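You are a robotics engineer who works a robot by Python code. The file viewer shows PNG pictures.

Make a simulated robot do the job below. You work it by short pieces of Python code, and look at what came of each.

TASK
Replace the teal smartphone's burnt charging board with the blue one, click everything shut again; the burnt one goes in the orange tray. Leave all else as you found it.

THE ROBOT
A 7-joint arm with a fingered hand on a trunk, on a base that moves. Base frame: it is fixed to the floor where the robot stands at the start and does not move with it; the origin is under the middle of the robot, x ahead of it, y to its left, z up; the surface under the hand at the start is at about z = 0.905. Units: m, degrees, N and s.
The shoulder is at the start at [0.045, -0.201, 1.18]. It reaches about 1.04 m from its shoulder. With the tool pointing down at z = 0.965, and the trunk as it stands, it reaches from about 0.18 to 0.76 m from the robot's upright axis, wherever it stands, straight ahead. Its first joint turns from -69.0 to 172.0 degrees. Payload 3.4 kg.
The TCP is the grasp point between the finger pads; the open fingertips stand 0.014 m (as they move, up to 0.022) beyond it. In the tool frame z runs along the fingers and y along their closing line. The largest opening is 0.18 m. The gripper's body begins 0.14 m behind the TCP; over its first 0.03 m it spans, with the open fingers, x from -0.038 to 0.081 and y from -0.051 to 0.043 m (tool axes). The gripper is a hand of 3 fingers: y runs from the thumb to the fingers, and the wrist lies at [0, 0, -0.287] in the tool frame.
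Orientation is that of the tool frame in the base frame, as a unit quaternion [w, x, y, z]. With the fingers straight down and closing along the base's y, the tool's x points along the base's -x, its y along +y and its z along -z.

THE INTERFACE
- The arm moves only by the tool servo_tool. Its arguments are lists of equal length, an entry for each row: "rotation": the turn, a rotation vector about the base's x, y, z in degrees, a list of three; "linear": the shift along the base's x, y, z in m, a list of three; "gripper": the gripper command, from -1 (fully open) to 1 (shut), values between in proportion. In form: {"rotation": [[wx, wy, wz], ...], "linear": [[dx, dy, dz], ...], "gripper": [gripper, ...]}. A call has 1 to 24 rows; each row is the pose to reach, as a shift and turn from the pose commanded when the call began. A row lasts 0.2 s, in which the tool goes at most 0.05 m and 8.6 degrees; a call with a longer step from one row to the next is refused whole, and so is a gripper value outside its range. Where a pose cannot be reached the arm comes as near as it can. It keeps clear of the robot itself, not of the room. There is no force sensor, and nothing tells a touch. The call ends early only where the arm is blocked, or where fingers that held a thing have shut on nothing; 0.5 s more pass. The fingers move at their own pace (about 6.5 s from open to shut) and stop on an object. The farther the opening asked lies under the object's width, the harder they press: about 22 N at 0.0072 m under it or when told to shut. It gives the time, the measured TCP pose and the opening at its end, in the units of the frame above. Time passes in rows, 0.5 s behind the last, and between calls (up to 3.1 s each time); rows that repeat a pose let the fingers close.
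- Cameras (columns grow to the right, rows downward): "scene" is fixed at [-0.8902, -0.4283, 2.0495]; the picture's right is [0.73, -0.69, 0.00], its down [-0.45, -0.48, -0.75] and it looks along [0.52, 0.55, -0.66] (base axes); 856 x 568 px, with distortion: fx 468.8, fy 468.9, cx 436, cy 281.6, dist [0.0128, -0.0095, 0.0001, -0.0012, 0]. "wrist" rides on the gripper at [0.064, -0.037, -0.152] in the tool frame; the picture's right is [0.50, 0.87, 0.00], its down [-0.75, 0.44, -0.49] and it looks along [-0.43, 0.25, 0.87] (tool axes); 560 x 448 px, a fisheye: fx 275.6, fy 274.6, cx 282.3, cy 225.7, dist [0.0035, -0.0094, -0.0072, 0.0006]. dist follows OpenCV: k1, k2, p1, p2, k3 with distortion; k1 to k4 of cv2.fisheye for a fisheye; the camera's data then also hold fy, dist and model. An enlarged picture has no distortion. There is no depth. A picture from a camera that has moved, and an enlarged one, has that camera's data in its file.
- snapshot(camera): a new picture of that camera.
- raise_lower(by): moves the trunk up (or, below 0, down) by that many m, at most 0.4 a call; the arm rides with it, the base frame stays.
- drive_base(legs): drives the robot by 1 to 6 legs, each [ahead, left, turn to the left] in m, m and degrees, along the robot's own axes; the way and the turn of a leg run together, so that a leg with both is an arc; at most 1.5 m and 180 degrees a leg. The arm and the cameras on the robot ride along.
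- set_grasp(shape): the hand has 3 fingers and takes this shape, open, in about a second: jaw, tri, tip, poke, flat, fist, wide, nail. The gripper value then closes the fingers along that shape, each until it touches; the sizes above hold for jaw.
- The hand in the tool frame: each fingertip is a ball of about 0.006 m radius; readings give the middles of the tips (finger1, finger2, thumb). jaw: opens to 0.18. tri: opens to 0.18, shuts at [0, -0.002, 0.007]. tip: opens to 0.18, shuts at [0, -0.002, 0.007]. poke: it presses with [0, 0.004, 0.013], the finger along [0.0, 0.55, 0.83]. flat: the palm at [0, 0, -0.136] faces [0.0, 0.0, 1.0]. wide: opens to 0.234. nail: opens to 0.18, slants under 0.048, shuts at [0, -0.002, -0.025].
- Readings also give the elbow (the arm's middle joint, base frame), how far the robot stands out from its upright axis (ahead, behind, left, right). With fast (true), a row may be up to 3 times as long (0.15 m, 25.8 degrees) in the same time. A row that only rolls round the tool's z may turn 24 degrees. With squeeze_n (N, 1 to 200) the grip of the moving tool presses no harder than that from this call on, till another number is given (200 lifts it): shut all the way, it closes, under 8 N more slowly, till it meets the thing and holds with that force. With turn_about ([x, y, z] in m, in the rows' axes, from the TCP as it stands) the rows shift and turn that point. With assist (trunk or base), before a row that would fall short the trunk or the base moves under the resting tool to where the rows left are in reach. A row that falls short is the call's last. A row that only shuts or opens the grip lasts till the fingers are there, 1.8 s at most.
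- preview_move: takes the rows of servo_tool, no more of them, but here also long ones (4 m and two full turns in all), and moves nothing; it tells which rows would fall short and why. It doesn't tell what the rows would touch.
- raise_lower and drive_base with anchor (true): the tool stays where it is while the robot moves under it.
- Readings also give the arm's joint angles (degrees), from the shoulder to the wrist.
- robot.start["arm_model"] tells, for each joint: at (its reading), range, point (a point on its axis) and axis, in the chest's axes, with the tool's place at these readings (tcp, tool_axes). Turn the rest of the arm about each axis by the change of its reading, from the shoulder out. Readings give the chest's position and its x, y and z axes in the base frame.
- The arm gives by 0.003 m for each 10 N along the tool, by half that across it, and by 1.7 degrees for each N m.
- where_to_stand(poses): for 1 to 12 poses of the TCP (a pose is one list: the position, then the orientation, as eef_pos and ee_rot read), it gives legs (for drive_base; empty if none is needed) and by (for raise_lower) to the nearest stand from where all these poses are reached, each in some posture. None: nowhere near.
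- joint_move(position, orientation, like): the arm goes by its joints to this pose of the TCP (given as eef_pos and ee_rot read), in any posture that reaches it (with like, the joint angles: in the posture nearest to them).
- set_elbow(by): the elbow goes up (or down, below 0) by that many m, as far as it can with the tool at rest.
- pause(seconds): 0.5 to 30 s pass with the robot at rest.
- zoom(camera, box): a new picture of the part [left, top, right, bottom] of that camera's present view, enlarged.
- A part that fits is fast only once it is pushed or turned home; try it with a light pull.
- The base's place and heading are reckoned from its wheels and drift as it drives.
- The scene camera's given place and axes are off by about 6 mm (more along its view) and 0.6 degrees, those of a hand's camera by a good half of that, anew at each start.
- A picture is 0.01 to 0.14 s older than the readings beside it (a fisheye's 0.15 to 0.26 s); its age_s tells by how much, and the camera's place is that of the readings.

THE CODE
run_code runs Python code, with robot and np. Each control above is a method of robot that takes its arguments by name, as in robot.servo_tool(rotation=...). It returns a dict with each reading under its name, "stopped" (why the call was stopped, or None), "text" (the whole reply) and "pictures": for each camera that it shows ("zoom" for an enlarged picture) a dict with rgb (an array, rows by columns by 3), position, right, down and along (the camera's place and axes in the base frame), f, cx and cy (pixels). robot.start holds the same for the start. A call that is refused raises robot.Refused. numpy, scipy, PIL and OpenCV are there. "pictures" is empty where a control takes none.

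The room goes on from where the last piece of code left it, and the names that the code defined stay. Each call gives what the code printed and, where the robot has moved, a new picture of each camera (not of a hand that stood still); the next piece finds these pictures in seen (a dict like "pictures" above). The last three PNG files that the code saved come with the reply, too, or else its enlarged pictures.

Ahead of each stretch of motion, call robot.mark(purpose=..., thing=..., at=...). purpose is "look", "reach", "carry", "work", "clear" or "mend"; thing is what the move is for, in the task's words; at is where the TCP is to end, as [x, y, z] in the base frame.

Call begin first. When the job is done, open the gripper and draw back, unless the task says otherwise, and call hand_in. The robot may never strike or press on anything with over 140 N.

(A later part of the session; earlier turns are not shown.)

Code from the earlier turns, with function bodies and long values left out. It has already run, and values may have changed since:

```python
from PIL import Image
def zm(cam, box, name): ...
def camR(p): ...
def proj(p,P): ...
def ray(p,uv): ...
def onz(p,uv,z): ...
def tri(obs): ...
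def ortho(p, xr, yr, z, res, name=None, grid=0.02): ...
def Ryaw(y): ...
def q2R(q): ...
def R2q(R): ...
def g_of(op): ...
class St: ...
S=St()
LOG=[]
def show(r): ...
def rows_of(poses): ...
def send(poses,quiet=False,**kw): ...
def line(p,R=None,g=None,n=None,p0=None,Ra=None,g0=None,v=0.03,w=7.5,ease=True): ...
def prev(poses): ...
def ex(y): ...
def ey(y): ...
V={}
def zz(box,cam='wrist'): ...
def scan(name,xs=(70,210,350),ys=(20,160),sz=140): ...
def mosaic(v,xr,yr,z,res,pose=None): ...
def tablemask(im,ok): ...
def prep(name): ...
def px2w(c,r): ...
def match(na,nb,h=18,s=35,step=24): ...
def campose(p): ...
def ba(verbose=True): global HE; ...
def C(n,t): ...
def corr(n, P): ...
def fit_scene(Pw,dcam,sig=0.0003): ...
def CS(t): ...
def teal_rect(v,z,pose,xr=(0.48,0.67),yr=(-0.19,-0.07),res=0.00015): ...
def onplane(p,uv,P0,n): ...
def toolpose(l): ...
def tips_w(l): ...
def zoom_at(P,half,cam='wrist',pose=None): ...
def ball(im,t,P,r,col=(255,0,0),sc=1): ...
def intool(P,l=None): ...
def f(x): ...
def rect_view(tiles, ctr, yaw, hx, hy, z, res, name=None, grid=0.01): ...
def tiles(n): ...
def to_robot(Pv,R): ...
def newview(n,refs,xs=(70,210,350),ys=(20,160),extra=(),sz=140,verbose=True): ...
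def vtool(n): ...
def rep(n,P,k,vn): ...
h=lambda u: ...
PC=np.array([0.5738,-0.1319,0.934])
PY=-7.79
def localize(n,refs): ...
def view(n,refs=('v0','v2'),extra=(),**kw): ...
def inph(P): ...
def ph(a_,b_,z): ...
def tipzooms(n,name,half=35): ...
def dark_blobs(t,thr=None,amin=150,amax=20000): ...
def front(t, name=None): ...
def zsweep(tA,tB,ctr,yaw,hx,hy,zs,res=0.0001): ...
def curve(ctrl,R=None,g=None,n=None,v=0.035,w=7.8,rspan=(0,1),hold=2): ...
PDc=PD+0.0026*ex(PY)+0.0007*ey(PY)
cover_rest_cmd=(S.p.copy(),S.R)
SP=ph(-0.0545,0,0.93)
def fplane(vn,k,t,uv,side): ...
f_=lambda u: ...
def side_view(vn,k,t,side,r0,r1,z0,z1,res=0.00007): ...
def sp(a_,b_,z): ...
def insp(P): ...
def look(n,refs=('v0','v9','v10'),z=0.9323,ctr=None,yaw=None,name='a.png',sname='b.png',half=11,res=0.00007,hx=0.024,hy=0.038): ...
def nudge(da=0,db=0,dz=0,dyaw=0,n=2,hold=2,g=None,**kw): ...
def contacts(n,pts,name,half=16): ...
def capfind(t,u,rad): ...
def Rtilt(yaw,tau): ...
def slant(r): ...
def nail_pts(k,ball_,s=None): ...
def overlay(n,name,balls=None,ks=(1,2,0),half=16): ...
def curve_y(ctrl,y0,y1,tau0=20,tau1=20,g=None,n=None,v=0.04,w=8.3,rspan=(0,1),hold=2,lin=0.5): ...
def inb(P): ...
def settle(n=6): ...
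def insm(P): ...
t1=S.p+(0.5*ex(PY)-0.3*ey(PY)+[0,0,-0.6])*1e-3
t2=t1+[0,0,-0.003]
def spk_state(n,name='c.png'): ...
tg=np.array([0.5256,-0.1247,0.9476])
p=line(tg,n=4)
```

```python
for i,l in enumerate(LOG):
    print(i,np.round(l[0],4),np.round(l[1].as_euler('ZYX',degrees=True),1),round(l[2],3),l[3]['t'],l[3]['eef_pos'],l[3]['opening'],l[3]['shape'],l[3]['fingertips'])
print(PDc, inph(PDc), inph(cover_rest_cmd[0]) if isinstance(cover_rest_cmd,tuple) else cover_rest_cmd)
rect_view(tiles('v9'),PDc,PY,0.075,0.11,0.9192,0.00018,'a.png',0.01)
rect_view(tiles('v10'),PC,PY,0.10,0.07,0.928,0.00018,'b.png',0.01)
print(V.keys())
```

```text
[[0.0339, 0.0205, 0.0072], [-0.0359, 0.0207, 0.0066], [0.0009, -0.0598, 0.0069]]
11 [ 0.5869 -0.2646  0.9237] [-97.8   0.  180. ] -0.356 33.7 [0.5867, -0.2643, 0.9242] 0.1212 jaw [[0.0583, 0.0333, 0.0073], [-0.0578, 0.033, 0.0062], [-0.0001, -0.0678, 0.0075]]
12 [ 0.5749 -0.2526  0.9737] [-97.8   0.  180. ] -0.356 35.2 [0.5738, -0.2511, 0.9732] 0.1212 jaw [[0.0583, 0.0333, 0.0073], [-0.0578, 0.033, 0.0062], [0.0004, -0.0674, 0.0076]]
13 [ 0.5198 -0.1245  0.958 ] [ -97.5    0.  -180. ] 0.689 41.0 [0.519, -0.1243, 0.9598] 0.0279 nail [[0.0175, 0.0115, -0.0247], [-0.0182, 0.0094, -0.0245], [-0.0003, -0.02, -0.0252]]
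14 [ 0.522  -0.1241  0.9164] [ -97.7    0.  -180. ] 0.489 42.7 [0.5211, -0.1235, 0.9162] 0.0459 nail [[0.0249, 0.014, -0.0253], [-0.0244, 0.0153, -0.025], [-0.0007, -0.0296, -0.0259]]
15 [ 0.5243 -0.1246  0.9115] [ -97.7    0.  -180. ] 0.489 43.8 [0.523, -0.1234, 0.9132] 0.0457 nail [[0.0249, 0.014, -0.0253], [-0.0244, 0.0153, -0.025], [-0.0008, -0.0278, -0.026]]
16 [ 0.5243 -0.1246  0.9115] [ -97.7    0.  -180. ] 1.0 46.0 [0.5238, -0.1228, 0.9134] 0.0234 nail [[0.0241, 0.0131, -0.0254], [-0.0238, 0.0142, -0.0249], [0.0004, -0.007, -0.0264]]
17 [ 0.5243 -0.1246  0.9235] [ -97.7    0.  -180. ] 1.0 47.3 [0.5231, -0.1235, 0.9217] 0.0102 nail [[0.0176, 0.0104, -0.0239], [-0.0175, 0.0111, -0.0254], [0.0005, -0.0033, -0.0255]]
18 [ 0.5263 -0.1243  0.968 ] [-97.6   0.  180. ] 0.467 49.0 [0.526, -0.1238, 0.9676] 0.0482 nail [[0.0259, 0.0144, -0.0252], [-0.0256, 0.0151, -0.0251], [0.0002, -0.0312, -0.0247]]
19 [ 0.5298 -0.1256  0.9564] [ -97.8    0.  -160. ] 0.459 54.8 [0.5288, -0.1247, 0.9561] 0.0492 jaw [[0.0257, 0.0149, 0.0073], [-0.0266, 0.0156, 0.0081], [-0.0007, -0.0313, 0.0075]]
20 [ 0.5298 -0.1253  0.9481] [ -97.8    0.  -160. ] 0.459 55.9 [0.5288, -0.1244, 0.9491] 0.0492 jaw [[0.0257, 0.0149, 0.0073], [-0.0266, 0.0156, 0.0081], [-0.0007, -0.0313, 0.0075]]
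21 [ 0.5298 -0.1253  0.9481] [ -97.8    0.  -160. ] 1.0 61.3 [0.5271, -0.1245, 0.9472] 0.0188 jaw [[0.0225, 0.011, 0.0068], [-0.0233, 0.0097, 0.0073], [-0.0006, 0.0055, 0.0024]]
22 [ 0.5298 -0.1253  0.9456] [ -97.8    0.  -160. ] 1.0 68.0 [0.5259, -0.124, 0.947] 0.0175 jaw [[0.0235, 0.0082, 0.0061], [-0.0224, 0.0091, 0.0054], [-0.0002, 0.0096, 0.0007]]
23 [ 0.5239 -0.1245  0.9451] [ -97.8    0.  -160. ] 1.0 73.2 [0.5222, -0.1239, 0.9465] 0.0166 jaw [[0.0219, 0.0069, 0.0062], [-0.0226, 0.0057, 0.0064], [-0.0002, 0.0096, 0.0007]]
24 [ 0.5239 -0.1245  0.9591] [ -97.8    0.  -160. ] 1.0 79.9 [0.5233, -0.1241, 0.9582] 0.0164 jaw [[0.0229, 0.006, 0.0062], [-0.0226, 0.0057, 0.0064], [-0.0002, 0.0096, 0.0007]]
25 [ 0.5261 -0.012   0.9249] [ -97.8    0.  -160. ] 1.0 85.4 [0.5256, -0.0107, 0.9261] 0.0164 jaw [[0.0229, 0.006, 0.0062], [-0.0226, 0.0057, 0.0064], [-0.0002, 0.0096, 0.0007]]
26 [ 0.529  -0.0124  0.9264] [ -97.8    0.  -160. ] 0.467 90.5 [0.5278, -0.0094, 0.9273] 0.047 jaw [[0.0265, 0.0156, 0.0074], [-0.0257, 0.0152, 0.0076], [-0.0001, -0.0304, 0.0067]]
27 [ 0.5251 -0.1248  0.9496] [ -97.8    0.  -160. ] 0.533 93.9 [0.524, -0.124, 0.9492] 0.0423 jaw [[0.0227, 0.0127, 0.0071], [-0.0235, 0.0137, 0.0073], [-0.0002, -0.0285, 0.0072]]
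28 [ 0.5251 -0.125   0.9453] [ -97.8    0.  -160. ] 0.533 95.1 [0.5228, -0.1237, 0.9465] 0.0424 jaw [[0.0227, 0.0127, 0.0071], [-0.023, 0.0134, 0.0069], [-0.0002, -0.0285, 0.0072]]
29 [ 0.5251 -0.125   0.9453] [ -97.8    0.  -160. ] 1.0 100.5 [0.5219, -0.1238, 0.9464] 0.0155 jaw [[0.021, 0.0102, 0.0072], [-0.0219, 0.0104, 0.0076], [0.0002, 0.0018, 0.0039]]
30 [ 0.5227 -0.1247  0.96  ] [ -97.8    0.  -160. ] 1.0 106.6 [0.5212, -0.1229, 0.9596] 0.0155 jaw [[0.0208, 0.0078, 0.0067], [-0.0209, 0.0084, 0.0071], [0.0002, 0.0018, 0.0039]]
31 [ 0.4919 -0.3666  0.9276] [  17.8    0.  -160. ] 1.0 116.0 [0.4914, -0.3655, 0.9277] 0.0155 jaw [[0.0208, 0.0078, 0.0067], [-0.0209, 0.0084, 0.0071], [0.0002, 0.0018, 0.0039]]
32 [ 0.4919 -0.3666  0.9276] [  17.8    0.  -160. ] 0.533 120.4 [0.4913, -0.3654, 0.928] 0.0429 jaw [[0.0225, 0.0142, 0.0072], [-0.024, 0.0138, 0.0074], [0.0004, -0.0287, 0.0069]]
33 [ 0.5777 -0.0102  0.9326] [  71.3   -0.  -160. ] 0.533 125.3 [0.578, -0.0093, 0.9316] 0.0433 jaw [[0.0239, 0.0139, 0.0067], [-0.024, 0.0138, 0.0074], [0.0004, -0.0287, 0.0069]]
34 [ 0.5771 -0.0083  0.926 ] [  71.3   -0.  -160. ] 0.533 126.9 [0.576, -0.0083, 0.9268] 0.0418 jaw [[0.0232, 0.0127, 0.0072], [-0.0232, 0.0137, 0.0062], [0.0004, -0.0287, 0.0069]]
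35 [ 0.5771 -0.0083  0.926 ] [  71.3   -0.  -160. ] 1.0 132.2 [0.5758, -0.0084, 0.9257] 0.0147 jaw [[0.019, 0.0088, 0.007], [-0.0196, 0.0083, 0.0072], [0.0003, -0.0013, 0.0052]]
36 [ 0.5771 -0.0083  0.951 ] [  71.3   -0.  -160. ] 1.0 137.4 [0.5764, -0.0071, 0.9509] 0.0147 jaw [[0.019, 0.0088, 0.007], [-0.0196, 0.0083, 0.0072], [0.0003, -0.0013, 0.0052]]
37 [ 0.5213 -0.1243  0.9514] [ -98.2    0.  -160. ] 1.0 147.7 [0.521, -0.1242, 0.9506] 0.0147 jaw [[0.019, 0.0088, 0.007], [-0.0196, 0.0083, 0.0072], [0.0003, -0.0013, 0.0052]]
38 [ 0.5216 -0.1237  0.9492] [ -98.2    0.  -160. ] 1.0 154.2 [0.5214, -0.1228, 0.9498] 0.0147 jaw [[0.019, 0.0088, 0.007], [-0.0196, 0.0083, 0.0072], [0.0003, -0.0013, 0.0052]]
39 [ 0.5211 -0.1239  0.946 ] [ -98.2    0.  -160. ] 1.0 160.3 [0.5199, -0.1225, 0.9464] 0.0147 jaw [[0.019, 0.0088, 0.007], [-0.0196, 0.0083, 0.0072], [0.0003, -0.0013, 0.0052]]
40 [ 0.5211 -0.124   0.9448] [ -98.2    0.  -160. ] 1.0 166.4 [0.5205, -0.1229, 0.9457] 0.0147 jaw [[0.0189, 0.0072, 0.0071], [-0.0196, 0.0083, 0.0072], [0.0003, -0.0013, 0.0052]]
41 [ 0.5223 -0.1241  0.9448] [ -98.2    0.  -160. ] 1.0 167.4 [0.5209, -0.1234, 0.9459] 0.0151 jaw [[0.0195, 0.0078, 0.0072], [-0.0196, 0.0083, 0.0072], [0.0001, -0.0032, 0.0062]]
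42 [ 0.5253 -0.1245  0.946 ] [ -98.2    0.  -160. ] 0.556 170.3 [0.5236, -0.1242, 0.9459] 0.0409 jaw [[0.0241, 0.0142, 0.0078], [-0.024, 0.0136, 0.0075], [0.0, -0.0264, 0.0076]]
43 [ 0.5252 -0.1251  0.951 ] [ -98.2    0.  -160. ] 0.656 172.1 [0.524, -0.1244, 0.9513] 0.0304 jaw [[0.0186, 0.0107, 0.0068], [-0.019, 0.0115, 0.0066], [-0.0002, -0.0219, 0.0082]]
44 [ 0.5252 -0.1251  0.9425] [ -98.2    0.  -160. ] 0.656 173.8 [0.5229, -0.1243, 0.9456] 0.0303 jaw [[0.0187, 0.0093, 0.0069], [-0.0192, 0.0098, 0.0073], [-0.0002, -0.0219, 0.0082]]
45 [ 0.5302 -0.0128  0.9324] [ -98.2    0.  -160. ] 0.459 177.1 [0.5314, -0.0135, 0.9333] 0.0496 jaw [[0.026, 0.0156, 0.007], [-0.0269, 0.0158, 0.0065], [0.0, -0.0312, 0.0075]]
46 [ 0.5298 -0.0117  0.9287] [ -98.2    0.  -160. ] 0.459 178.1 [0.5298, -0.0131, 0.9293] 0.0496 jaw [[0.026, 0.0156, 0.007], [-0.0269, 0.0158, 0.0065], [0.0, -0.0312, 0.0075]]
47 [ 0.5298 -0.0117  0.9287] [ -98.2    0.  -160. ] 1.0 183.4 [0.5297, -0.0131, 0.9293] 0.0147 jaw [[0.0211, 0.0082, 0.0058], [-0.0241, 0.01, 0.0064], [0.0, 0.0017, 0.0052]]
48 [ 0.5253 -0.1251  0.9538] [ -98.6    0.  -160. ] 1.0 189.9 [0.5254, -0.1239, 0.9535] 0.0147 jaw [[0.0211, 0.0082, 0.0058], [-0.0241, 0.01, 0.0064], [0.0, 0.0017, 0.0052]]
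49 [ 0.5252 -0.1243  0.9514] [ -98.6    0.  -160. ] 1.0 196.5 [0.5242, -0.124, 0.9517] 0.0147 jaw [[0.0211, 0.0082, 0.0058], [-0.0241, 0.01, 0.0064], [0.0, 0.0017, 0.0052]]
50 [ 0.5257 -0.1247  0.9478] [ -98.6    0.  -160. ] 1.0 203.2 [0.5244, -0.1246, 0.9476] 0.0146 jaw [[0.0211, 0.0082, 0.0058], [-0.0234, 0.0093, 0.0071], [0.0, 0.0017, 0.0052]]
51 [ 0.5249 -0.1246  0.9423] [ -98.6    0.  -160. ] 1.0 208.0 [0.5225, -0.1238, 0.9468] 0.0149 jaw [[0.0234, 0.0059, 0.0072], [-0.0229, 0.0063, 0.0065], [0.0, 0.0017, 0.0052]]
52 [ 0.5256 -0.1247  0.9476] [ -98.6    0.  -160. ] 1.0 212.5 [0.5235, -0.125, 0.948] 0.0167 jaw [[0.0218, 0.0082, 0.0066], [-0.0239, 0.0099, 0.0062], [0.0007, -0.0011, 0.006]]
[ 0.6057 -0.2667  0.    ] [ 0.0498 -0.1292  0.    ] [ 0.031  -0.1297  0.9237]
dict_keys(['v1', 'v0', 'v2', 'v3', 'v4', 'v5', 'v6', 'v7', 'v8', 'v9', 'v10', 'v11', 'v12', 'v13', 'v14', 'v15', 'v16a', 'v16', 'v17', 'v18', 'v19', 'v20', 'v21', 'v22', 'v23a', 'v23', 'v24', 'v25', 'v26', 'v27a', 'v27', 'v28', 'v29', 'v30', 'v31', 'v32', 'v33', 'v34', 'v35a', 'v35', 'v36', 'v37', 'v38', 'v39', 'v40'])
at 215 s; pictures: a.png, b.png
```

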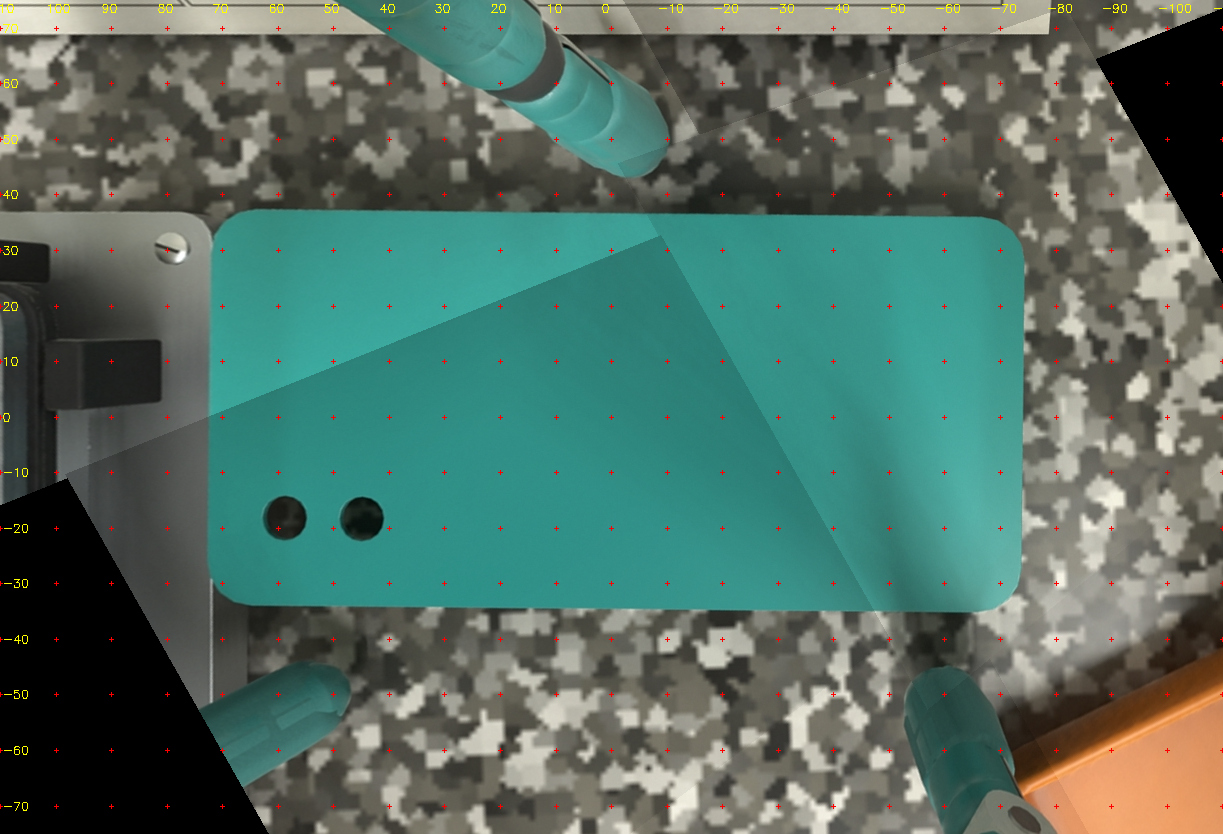

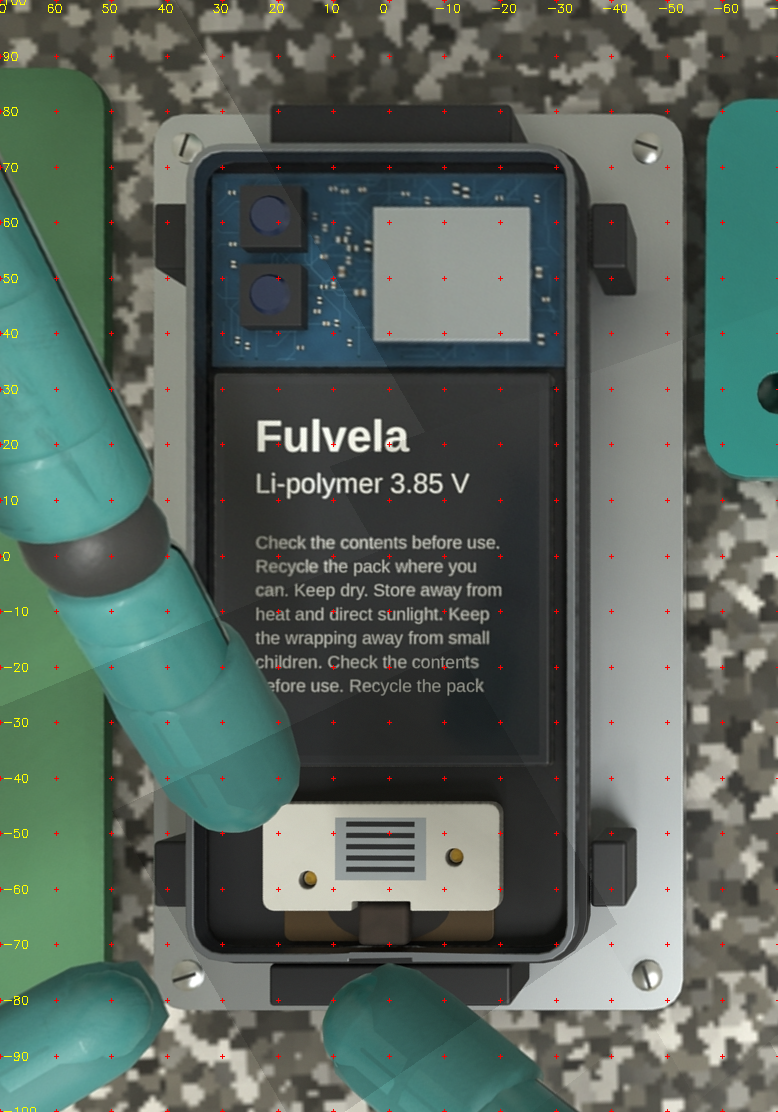

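```python
tg=S.p+0.003*ex(PY)+np.array([0,0,0.0015])
robot.mark(purpose='clear',thing='speaker',at=[float(x) for x in tg])
p=line(tg,g=g_of(0.049),n=5); r=send(p+[p[-1]],squeeze_n=6)
if r['opening']>0.044 and not r['stopped']:
    CVc=PDc+0.0011*ex(PY)-0.0008*ey(PY)
    grip2=CVc-0.0175*ex(PY); grip2[2]=0.9245
    pre=grip2+np.array([0,0,0.020])
    robot.mark(purpose='reach',thing='back cover of the teal smartphone',at=[float(x) for x in grip2])
    p=curve_y([S.p+[0,0,0.045],pre+[-0.004,0.004,0.055],pre],81.4,PY+90-0.5,20,0,g=g_of(0.116),n=16,rspan=(0.15,0.85),hold=2)
    print(robot.preview_move(**rows_of(p))['text'])
    for q in p: print(np.round(q[0],4),end=' ')
    r=send(p)
    v=view('v41',refs=('v0','v9','v10'))
    rect_view(tiles('v41'),PDc,PY,0.075,0.11,0.9192,0.00018,'a.png',0.01)
```

```text
t 217.0 stop None pos [0.5267, -0.1261, 0.9483] cmd [ 0.5286 -0.1251  0.9491] zyx [ 80.86 -19.79  -2.84] open 0.0496 
 tips [[0.0269, 0.0155, 0.0079], [-0.0275, 0.0151, 0.0065], [0.0, -0.0309, 0.0068]] 
 q [106.1, 45.2, -93.5, 115.4, -100.7, 86.7, 79.1] chest [0.0285, -0.0042, 1.1803]
every row is in reach
fingertips at the last pose, as now bent (base frame): [[0.569, -0.289, 0.937], [0.576, -0.236, 0.937], [0.619, -0.269, 0.937]]
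[ 0.5286 -0.1252  0.9506] [ 0.5289 -0.1258  0.9547] [ 0.5299 -0.1284  0.9605] [ 0.5323 -0.1341  0.9672] [ 0.5364 -0.1437  0.9738] [ 0.5421 -0.1575  0.9793] [ 0.5494 -0.1746  0.983 ] [ 0.5574 -0.1937  0.9843] [ 0.5656 -0.2128  0.983 ] [ 0.5731 -0.2302  0.9792] [ 0.5794 -0.2445  0.9733] [ 0.584  -0.2547  0.9659] [ 0.5869 -0.261   0.9582] [ 0.5885 -0.264   0.9513] [ 0.5892 -0.265   0.9463] [ 0.5893 -0.2652  0.9445] [ 0.5893 -0.2652  0.9445] [ 0.5893 -0.2652  0.9445] t 220.8 stop None pos [0.5896, -0.264, 0.946] cmd [ 0.5893 -0.2652  0.9445] zyx [81.65 -0.17  0.15] open 0.1156 
 tips [[0.056, 0.0318, 0.0072], [-0.0554, 0.032, 0.0068], [0.0002, -0.0653, 0.0071]] 
 q [104.5, 51.7, -95.5, 85.2, -84.5, 92.3, 41.7] chest [0.03, -0.0059, 1.1779]
v41 n 362 med mm 0.019 tool [ 0.5905 -0.2649  0.9433] zyx [81.6  -0.1   0.28] vis-cmd [ 1.21  0.29 -1.22] [ 0.28 -0.1  -0.11] vis-read [ 0.93 -0.94 -2.72]
at 221 s; pictures: scene, wrist, a.png
```

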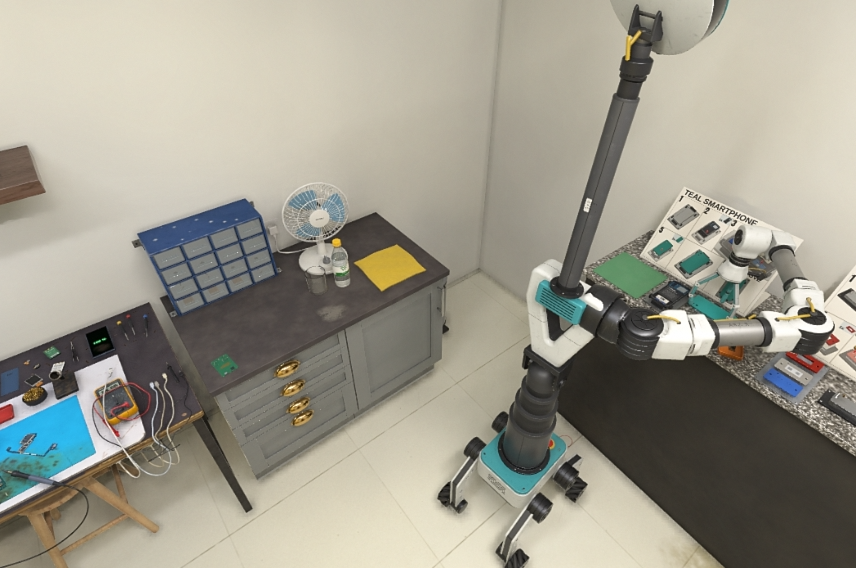

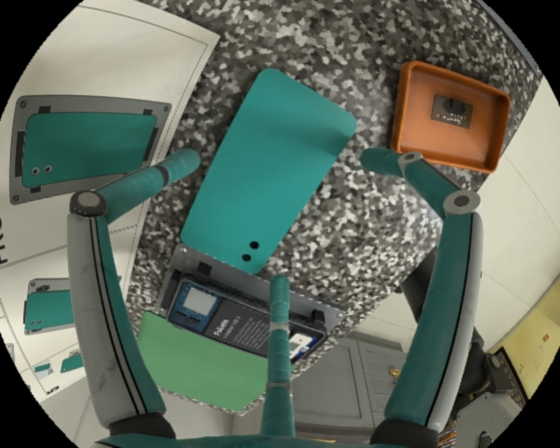

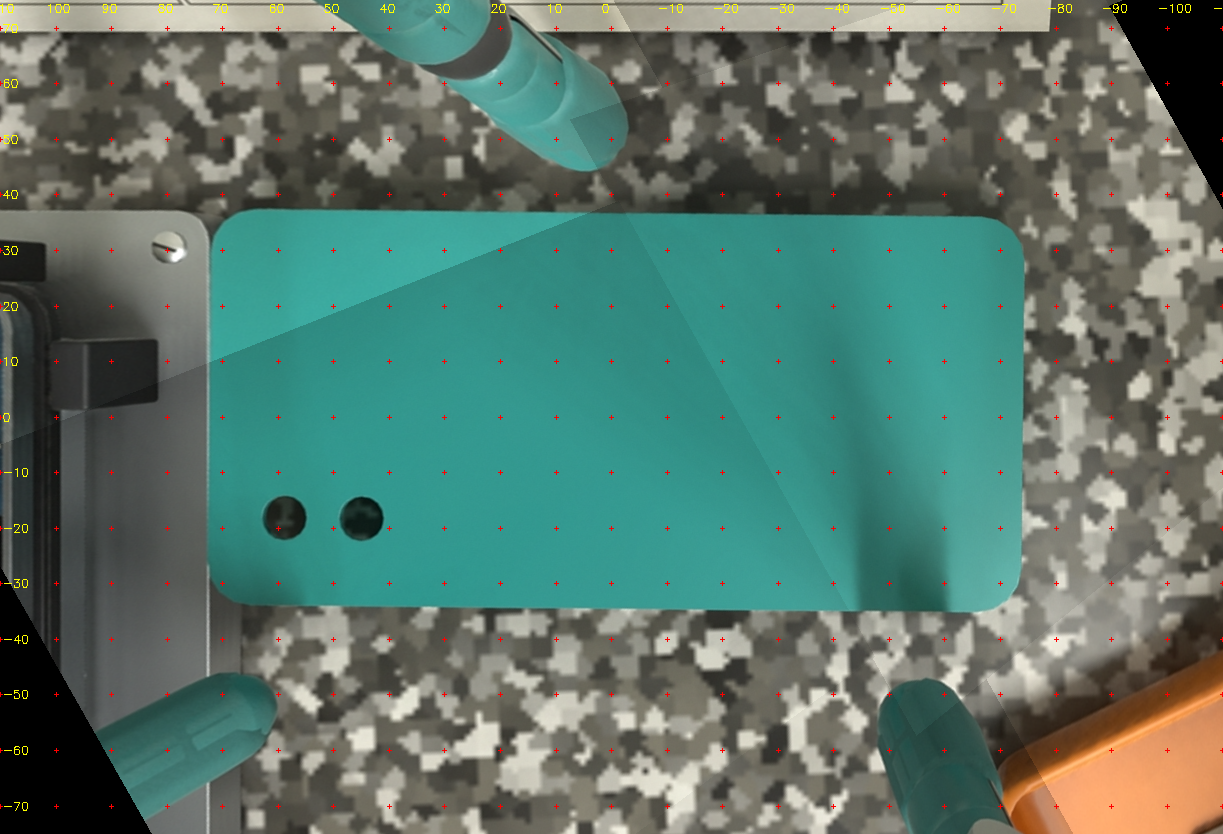

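```python
t=zz([640,180,810,293],'scene'); Image.fromarray(t['rgb']).resize((1498,994),Image.BICUBIC).save('a.png')
s41=zz([645,275,700,312],'scene'); Image.fromarray(s41['rgb']).resize((1284,853),Image.BICUBIC).save('b.png')
s41b=zoom_at(np.array([SP[0],SP[1],0.9383]),11,'scene')
Image.fromarray(np.hstack([rect_view(tl,SP,PY,0.02,0.025,0.9323,0.00006,None,0.005)[1] for tl in ([V['v16']['s']],[s41b])])).save('c.png')
```

```text
at 221 s; pictures: a.png, b.png, c.png
```

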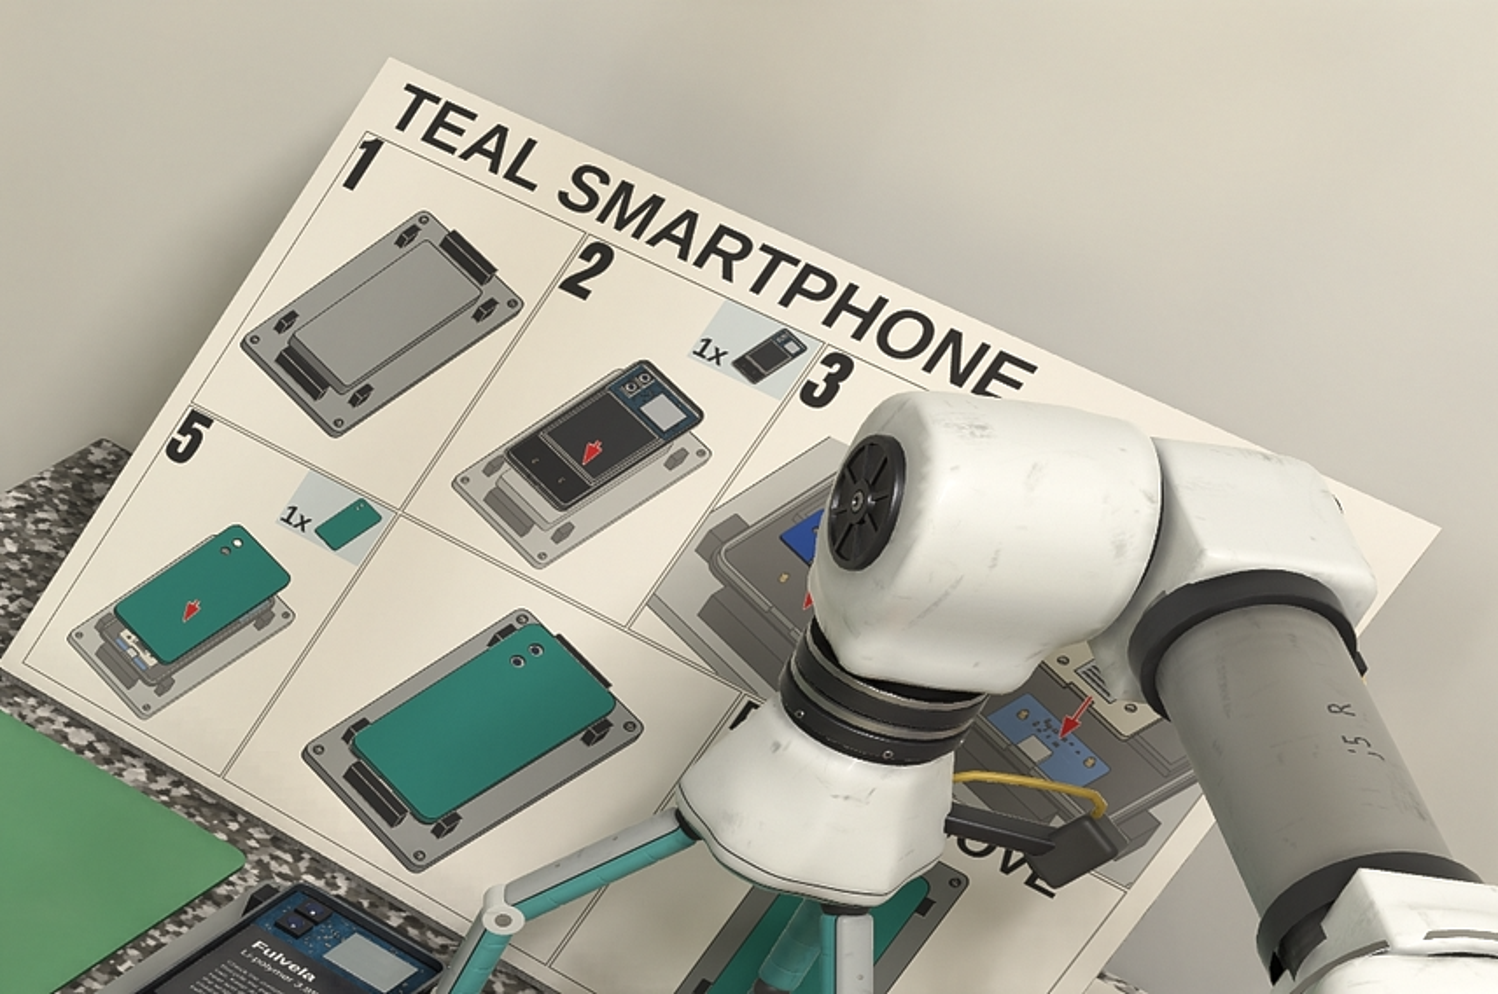

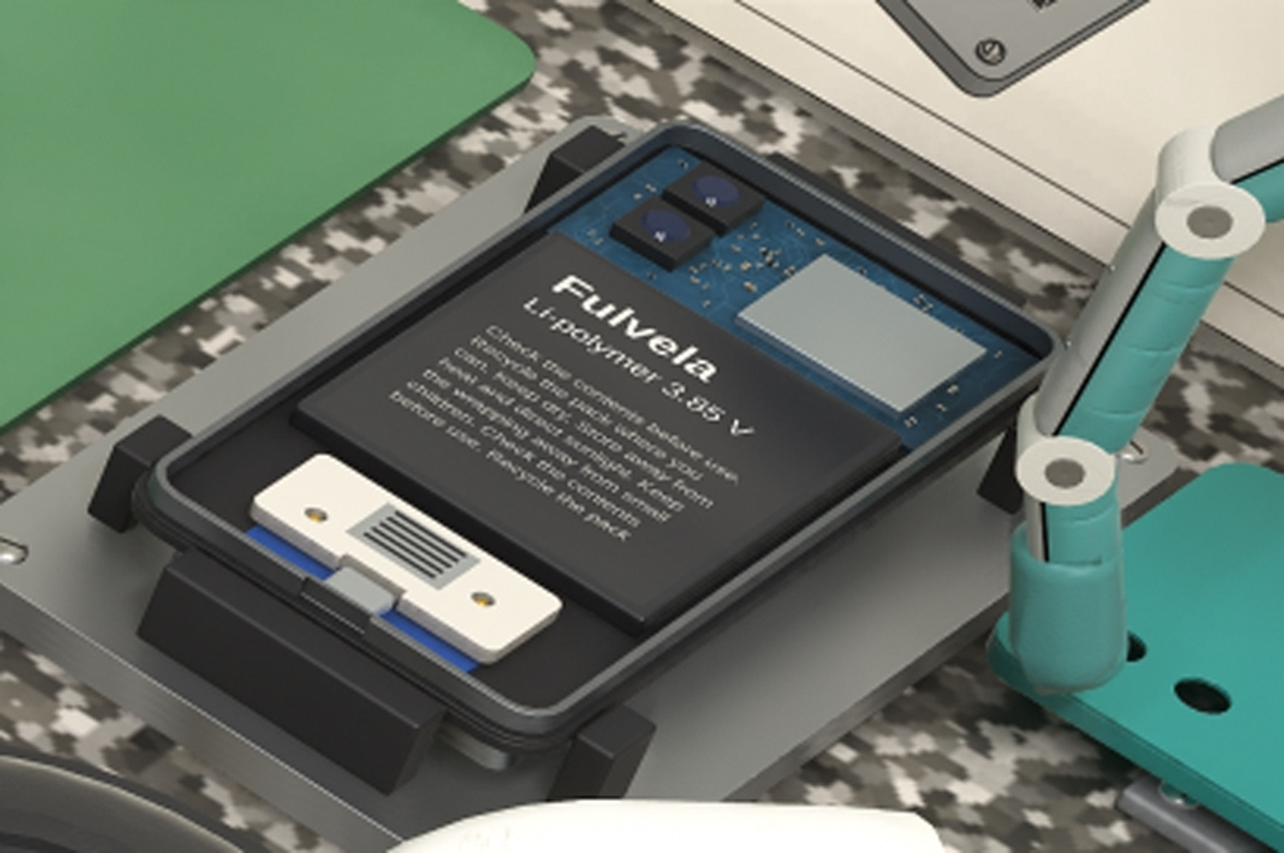

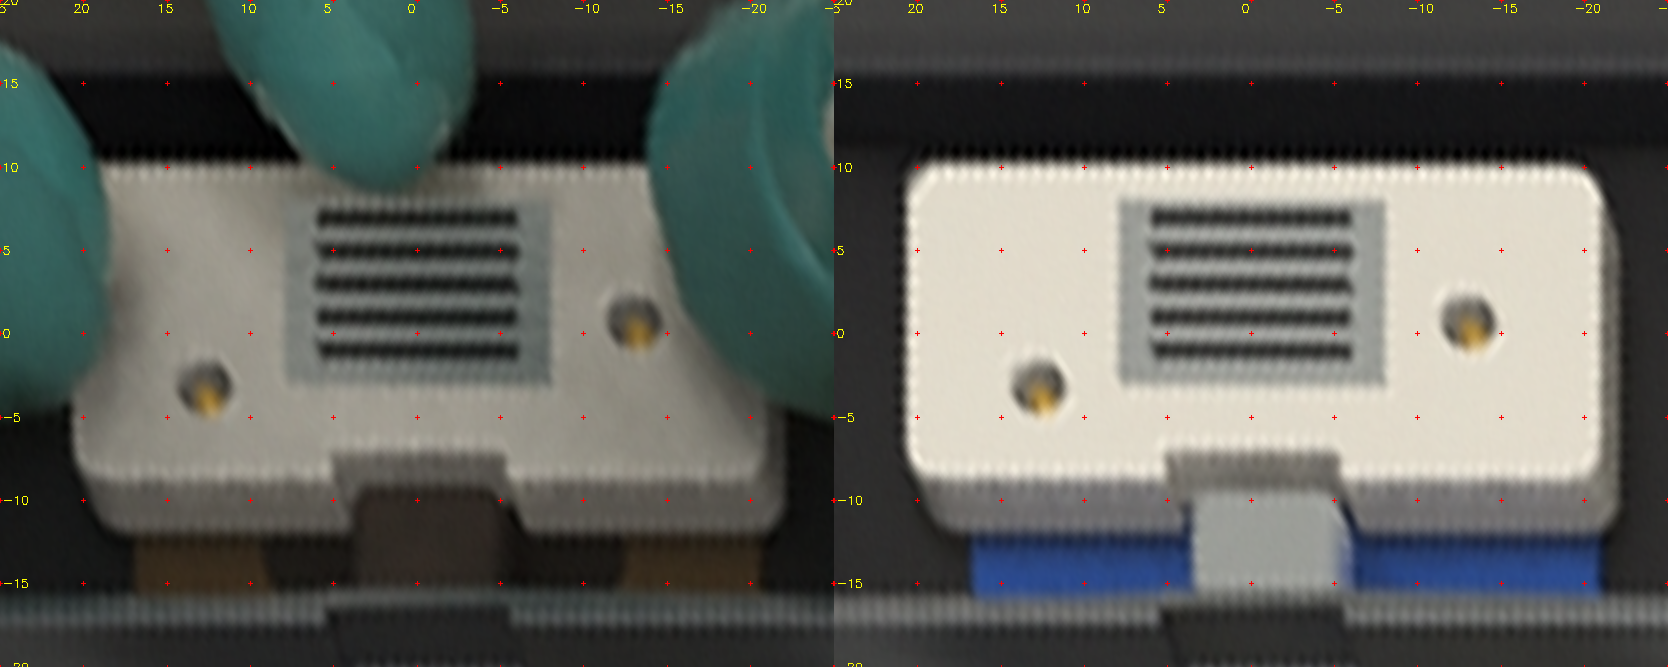

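```python
tg=np.array([0.5884,-0.2654,0.9250])
robot.mark(purpose='reach',thing='back cover of the teal smartphone',at=[float(x) for x in tg])
p=line(tg,n=4); send(p+[p[-1]])
v=view('v42',refs=('v0','v9','v10'))
rect_view(tiles('v42'),PDc,PY,0.075,0.11,0.9192,0.00018,'a.png',0.01)
pv,Rv=vtool('v42')
for t_ in S.last['fingertips']:
    P=pv+Rv.apply(t_); d=P-CVc; print(np.round([d@ex(PY)*1000,d@ey(PY)*1000,P[2]*1000],1))
t=zoom_at(np.array([CVc[0],CVc[1],0.92]),20,'scene'); Image.fromarray(t['rgb']).resize((1284,853),Image.BICUBIC).save('b.png')
```

```text
t 221.9 stop None pos [0.588, -0.2649, 0.9257] cmd [ 0.5884 -0.2654  0.925 ] zyx [81.65 -0.17  0.15] open 0.1156 
 tips [[0.056, 0.0318, 0.0072], [-0.0554, 0.032, 0.0068], [0.0002, -0.0653, 0.0071]] 
 q [102.9, 52.0, -95.8, 85.8, -85.4, 90.6, 41.9] chest [0.0302, -0.006, 1.1779]
v42 n 350 med mm 0.021 tool [ 0.5886 -0.265   0.9272] zyx [81.61 -0.1   0.28] vis-cmd [0.23 0.42 2.19] [ 0.28 -0.1  -0.1 ] vis-read [ 0.63 -0.08  1.49]
[-50.6 -55.5 919.7]
[-49.6  55.9 920.6]
[ 47.1  -0.7 920.2]
at 222 s; pictures: scene, wrist, a.png, b.png
```

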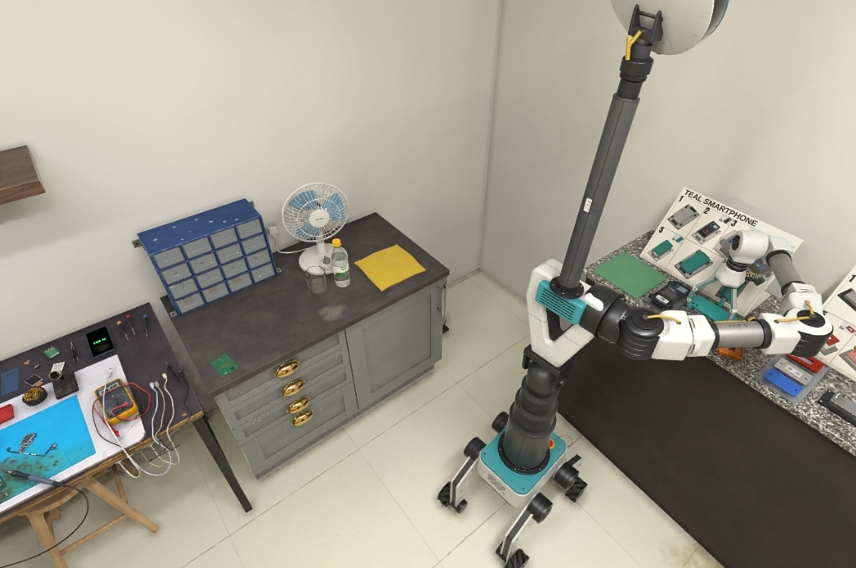

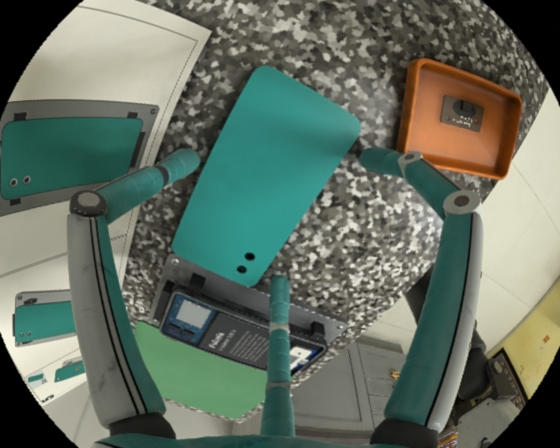

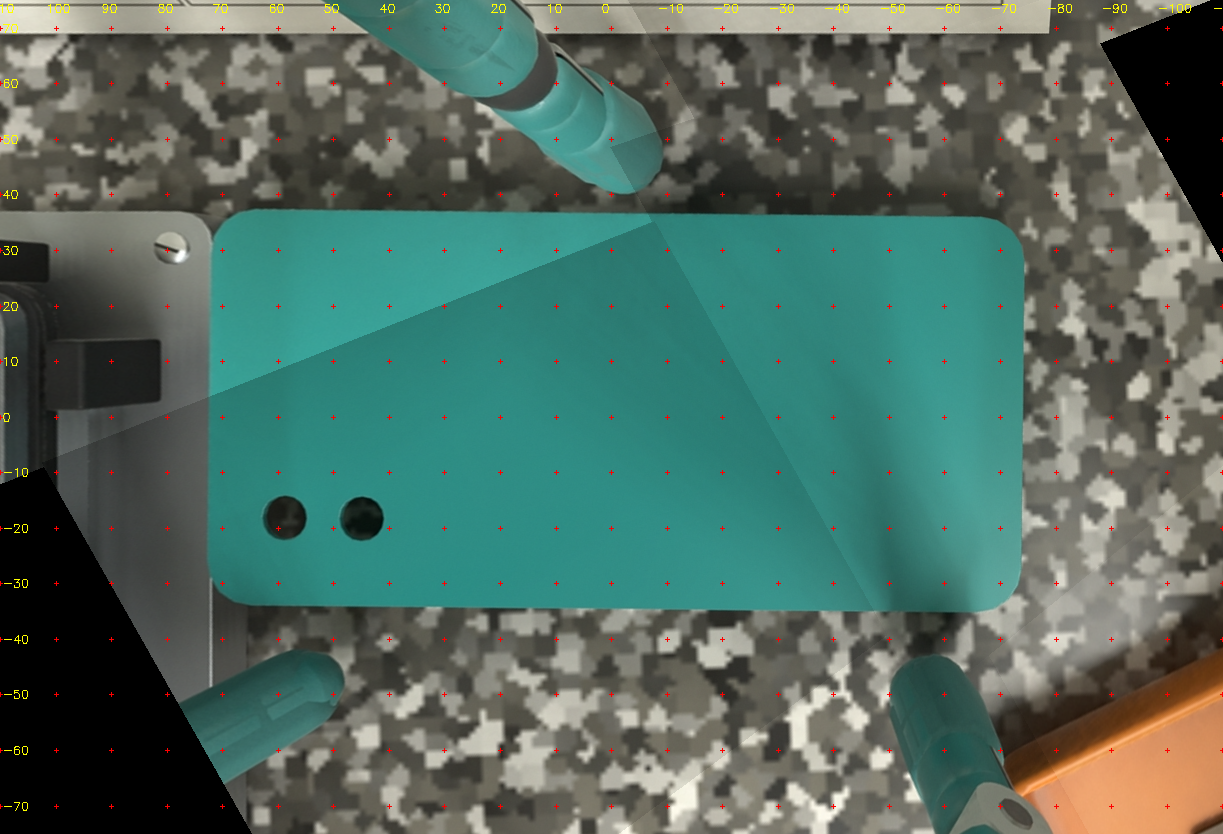

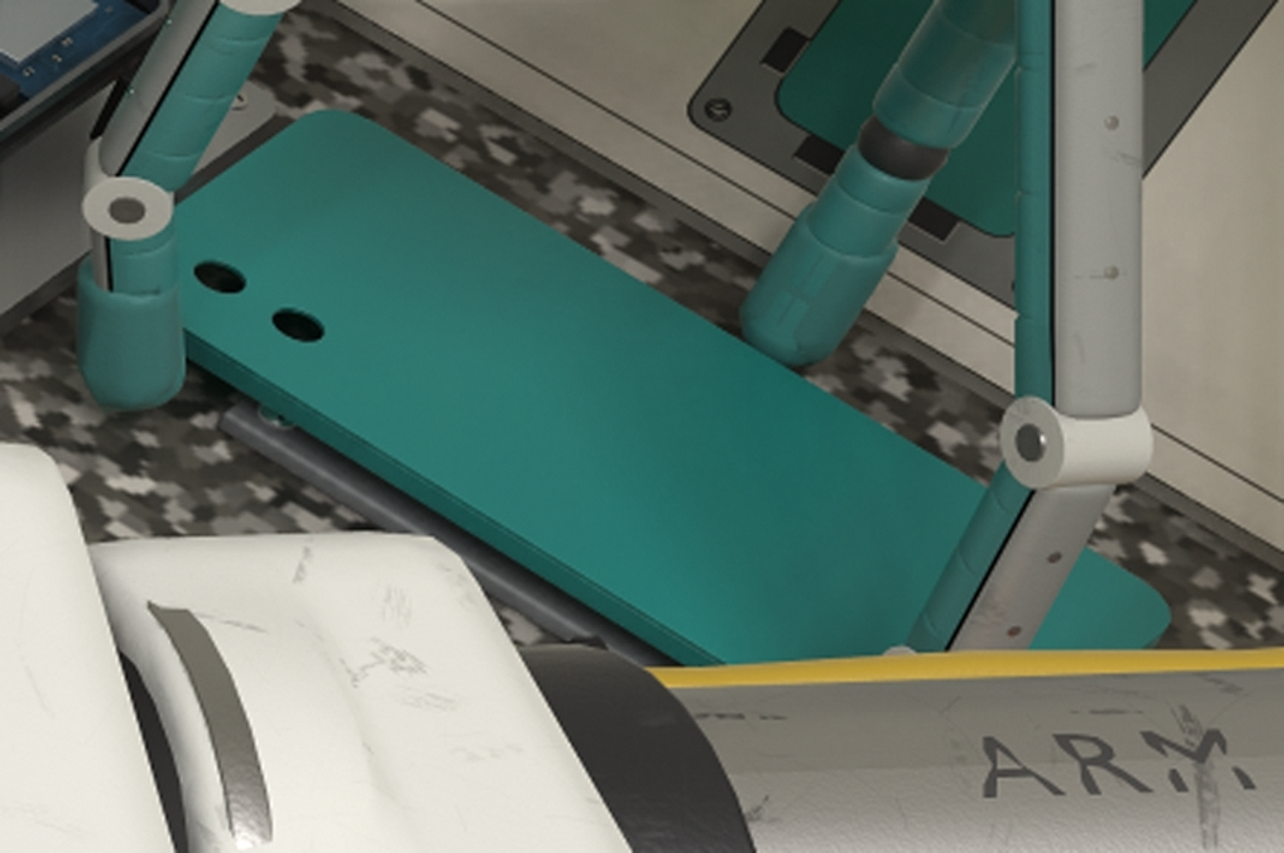

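```python
settle(6)
v=view('v42',refs=('v0','v9','v10'))
pv,Rv=vtool('v42')
r=robot.snapshot(camera='wrist'); print(r['text'][:300])
for t_ in S.last['fingertips']:
    P=pv+Rv.apply(t_); d=P-CVc; print(np.round([d@ex(PY)*1000,d@ey(PY)*1000,P[2]*1000],1))
for i,l in enumerate(LOG[:12]):
    print(i,np.round(l[0],4),np.round(l[1].as_euler('ZYX',degrees=True),1),round(l[2],3),l[3]['t'],l[3]['eef_pos'],l[3]['opening'],l[3]['shape'],l[3]['fingertips'])
```

```text
v42 n 350 med mm 0.021 tool [ 0.5886 -0.265   0.9272] zyx [81.61 -0.1   0.28] vis-cmd [0.22 0.43 2.19] [ 0.28 -0.1  -0.1 ] vis-read [ 0.62 -0.07  1.49]
taken
[-50.6 -55.5 919.7]
[-49.6  55.9 920.6]
[ 47.1  -0.7 920.2]
0 [ 0.5777 -0.1164  0.995 ] [172.3   0.  180. ] -0.444 4.0 [0.5771, -0.1158, 0.9964] 0.131 nail [[0.0628, 0.0358, 0.0079], [-0.0615, 0.0358, 0.0082], [0.0006, -0.0725, 0.0067]]
1 [ 0.5735 -0.1088  0.941 ] [172.4   0.  180. ] -0.356 6.1 [0.5725, -0.1079, 0.9419] 0.1213 nail [[0.0592, 0.0334, 0.0071], [-0.0576, 0.0348, 0.0075], [-0.0006, -0.0681, 0.0072]]
2 [ 0.5756 -0.1109  0.9388] [172.2   0.  180. ] 1.0 11.5 [0.5744, -0.1114, 0.9382] 0.0621 nail [[0.0207, 0.021, -0.0042], [0.008, -0.005, -0.0322], [-0.0001, -0.0564, 0.0068]]
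3 [ 0.5756 -0.1109  0.9388] [172.2   0.  180. ] 0.5 12.4 [0.5751, -0.1119, 0.9378] 0.0651 nail [[0.024, 0.0197, -0.0039], [0.002, -0.001, -0.0277], [-0.0007, -0.0592, 0.0071]]
4 [ 0.5756 -0.1109  0.9388] [172.2   0.  180. ] -0.389 15.1 [0.5746, -0.1095, 0.9392] 0.1246 nail [[0.0587, 0.0331, 0.0078], [-0.0585, 0.0339, 0.0067], [-0.0004, -0.0695, 0.0069]]
5 [ 0.5746 -0.1124  0.9392] [172.2   0.  180. ] -0.289 17.8 [0.5749, -0.1123, 0.9393] 0.1158 jaw [[0.056, 0.0325, 0.0083], [-0.0561, 0.0317, 0.0075], [-0.0004, -0.0645, 0.0071]]
6 [ 0.5746 -0.1124  0.9392] [172.2   0.  180. ] 1.0 20.3 [0.5746, -0.1119, 0.9392] 0.0861 jaw [[0.034, 0.0226, 0.0073], [-0.0334, 0.0218, 0.0075], [0.0008, -0.0586, 0.0069]]
7 [ 0.5746 -0.1124  0.9692] [172.2   0.  180. ] 1.0 22.1 [0.5729, -0.1139, 0.9704] 0.0871 jaw [[0.0349, 0.0201, 0.0076], [-0.0359, 0.0207, 0.0066], [0.0009, -0.0598, 0.0069]]
8 [0.5962 0.1185 0.921 ] [ 172.2   -0.  -178. ] 1.0 26.0 [0.5955, 0.1195, 0.9218] 0.0871 jaw [[0.0339, 0.0205, 0.0072], [-0.0359, 0.0207, 0.0066], [0.0009, -0.0598, 0.0069]]
9 [ 0.5859 -0.263   0.928 ] [-97.8   0.  180. ] 1.0 30.8 [0.5858, -0.2612, 0.9268] 0.0871 jaw [[0.0339, 0.0205, 0.0072], [-0.0359, 0.0207, 0.0066], [0.0009, -0.0598, 0.0069]]
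10 [ 0.5869 -0.2646  0.9237] [-97.8   0.  180. ] 1.0 31.8 [0.5862, -0.2654, 0.924] 0.0871 jaw [[0.0339, 0.0205, 0.0072], [-0.0359, 0.0207, 0.0066], [0.0009, -0.0598, 0.0069]]
11 [ 0.5869 -0.2646  0.9237] [-97.8   0.  180. ] -0.356 33.7 [0.5867, -0.2643, 0.9242] 0.1212 jaw [[0.0583, 0.0333, 0.0073], [-0.0578, 0.033, 0.0062], [-0.0001, -0.0678, 0.0075]]
at 222 s; pictures: 741_zoom.png, 742_zoom.png, 743_zoom.png
```

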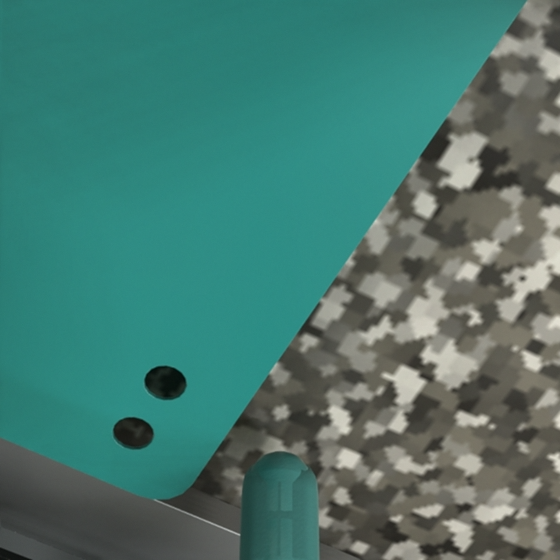

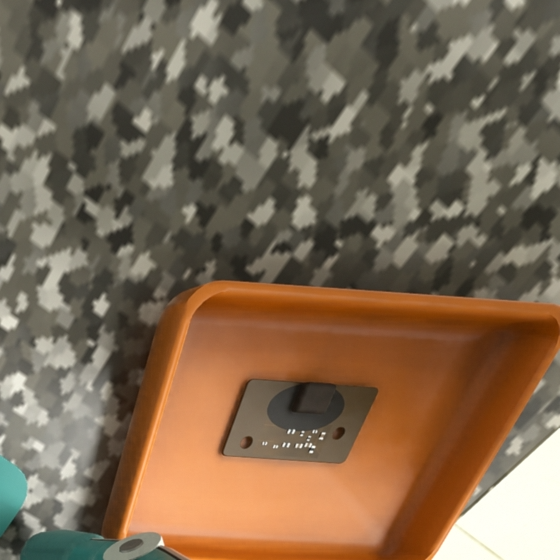

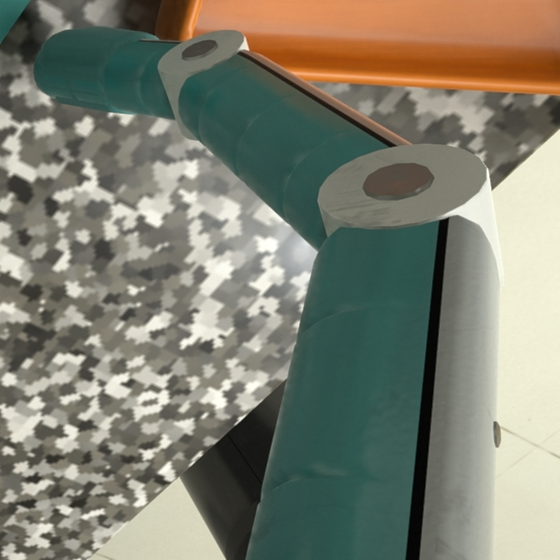

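```python
tg=np.array([0.5886,-0.2656,0.9236])
robot.mark(purpose='reach',thing='back cover of the teal smartphone',at=[float(x) for x in tg])
p=line(tg,g=g_of(0.109),n=2); send(p+[p[-1]],squeeze_n=6)
v=view('v43',refs=('v0','v9','v10'))
rect_view(tiles('v43'),PDc,PY,0.075,0.11,0.9192,0.00018,'a.png',0.01)
pv,Rv=vtool('v43')
for t_ in S.last['fingertips']:
    P=pv+Rv.apply(t_); d=P-CVc; print(np.round([d@ex(PY)*1000,d@ey(PY)*1000,P[2]*1000],1))
```

```text
t 222.9 stop None pos [0.587, -0.2655, 0.9237] cmd [ 0.5886 -0.2656  0.9236] zyx [81.65 -0.17  0.15] open 0.1081 
 tips [[0.0528, 0.0297, 0.0071], [-0.0535, 0.0298, 0.0064], [-0.0003, -0.0617, 0.0064]] 
 q [102.8, 52.0, -95.8, 85.8, -85.5, 90.4, 41.9] chest [0.0302, -0.0059, 1.1779]
v43 n 330 med mm 0.017 tool [ 0.589  -0.2655  0.9247] zyx [81.59 -0.14  0.29] vis-cmd [0.39 0.07 1.07] [ 0.29 -0.14 -0.12] vis-read [ 1.99 -0.03  0.97]
[-48.  -52.8 917.2]
[-47.   53.5 918.5]
[ 43.9  -0.7 918.4]
at 223 s; pictures: scene, wrist, a.png
```

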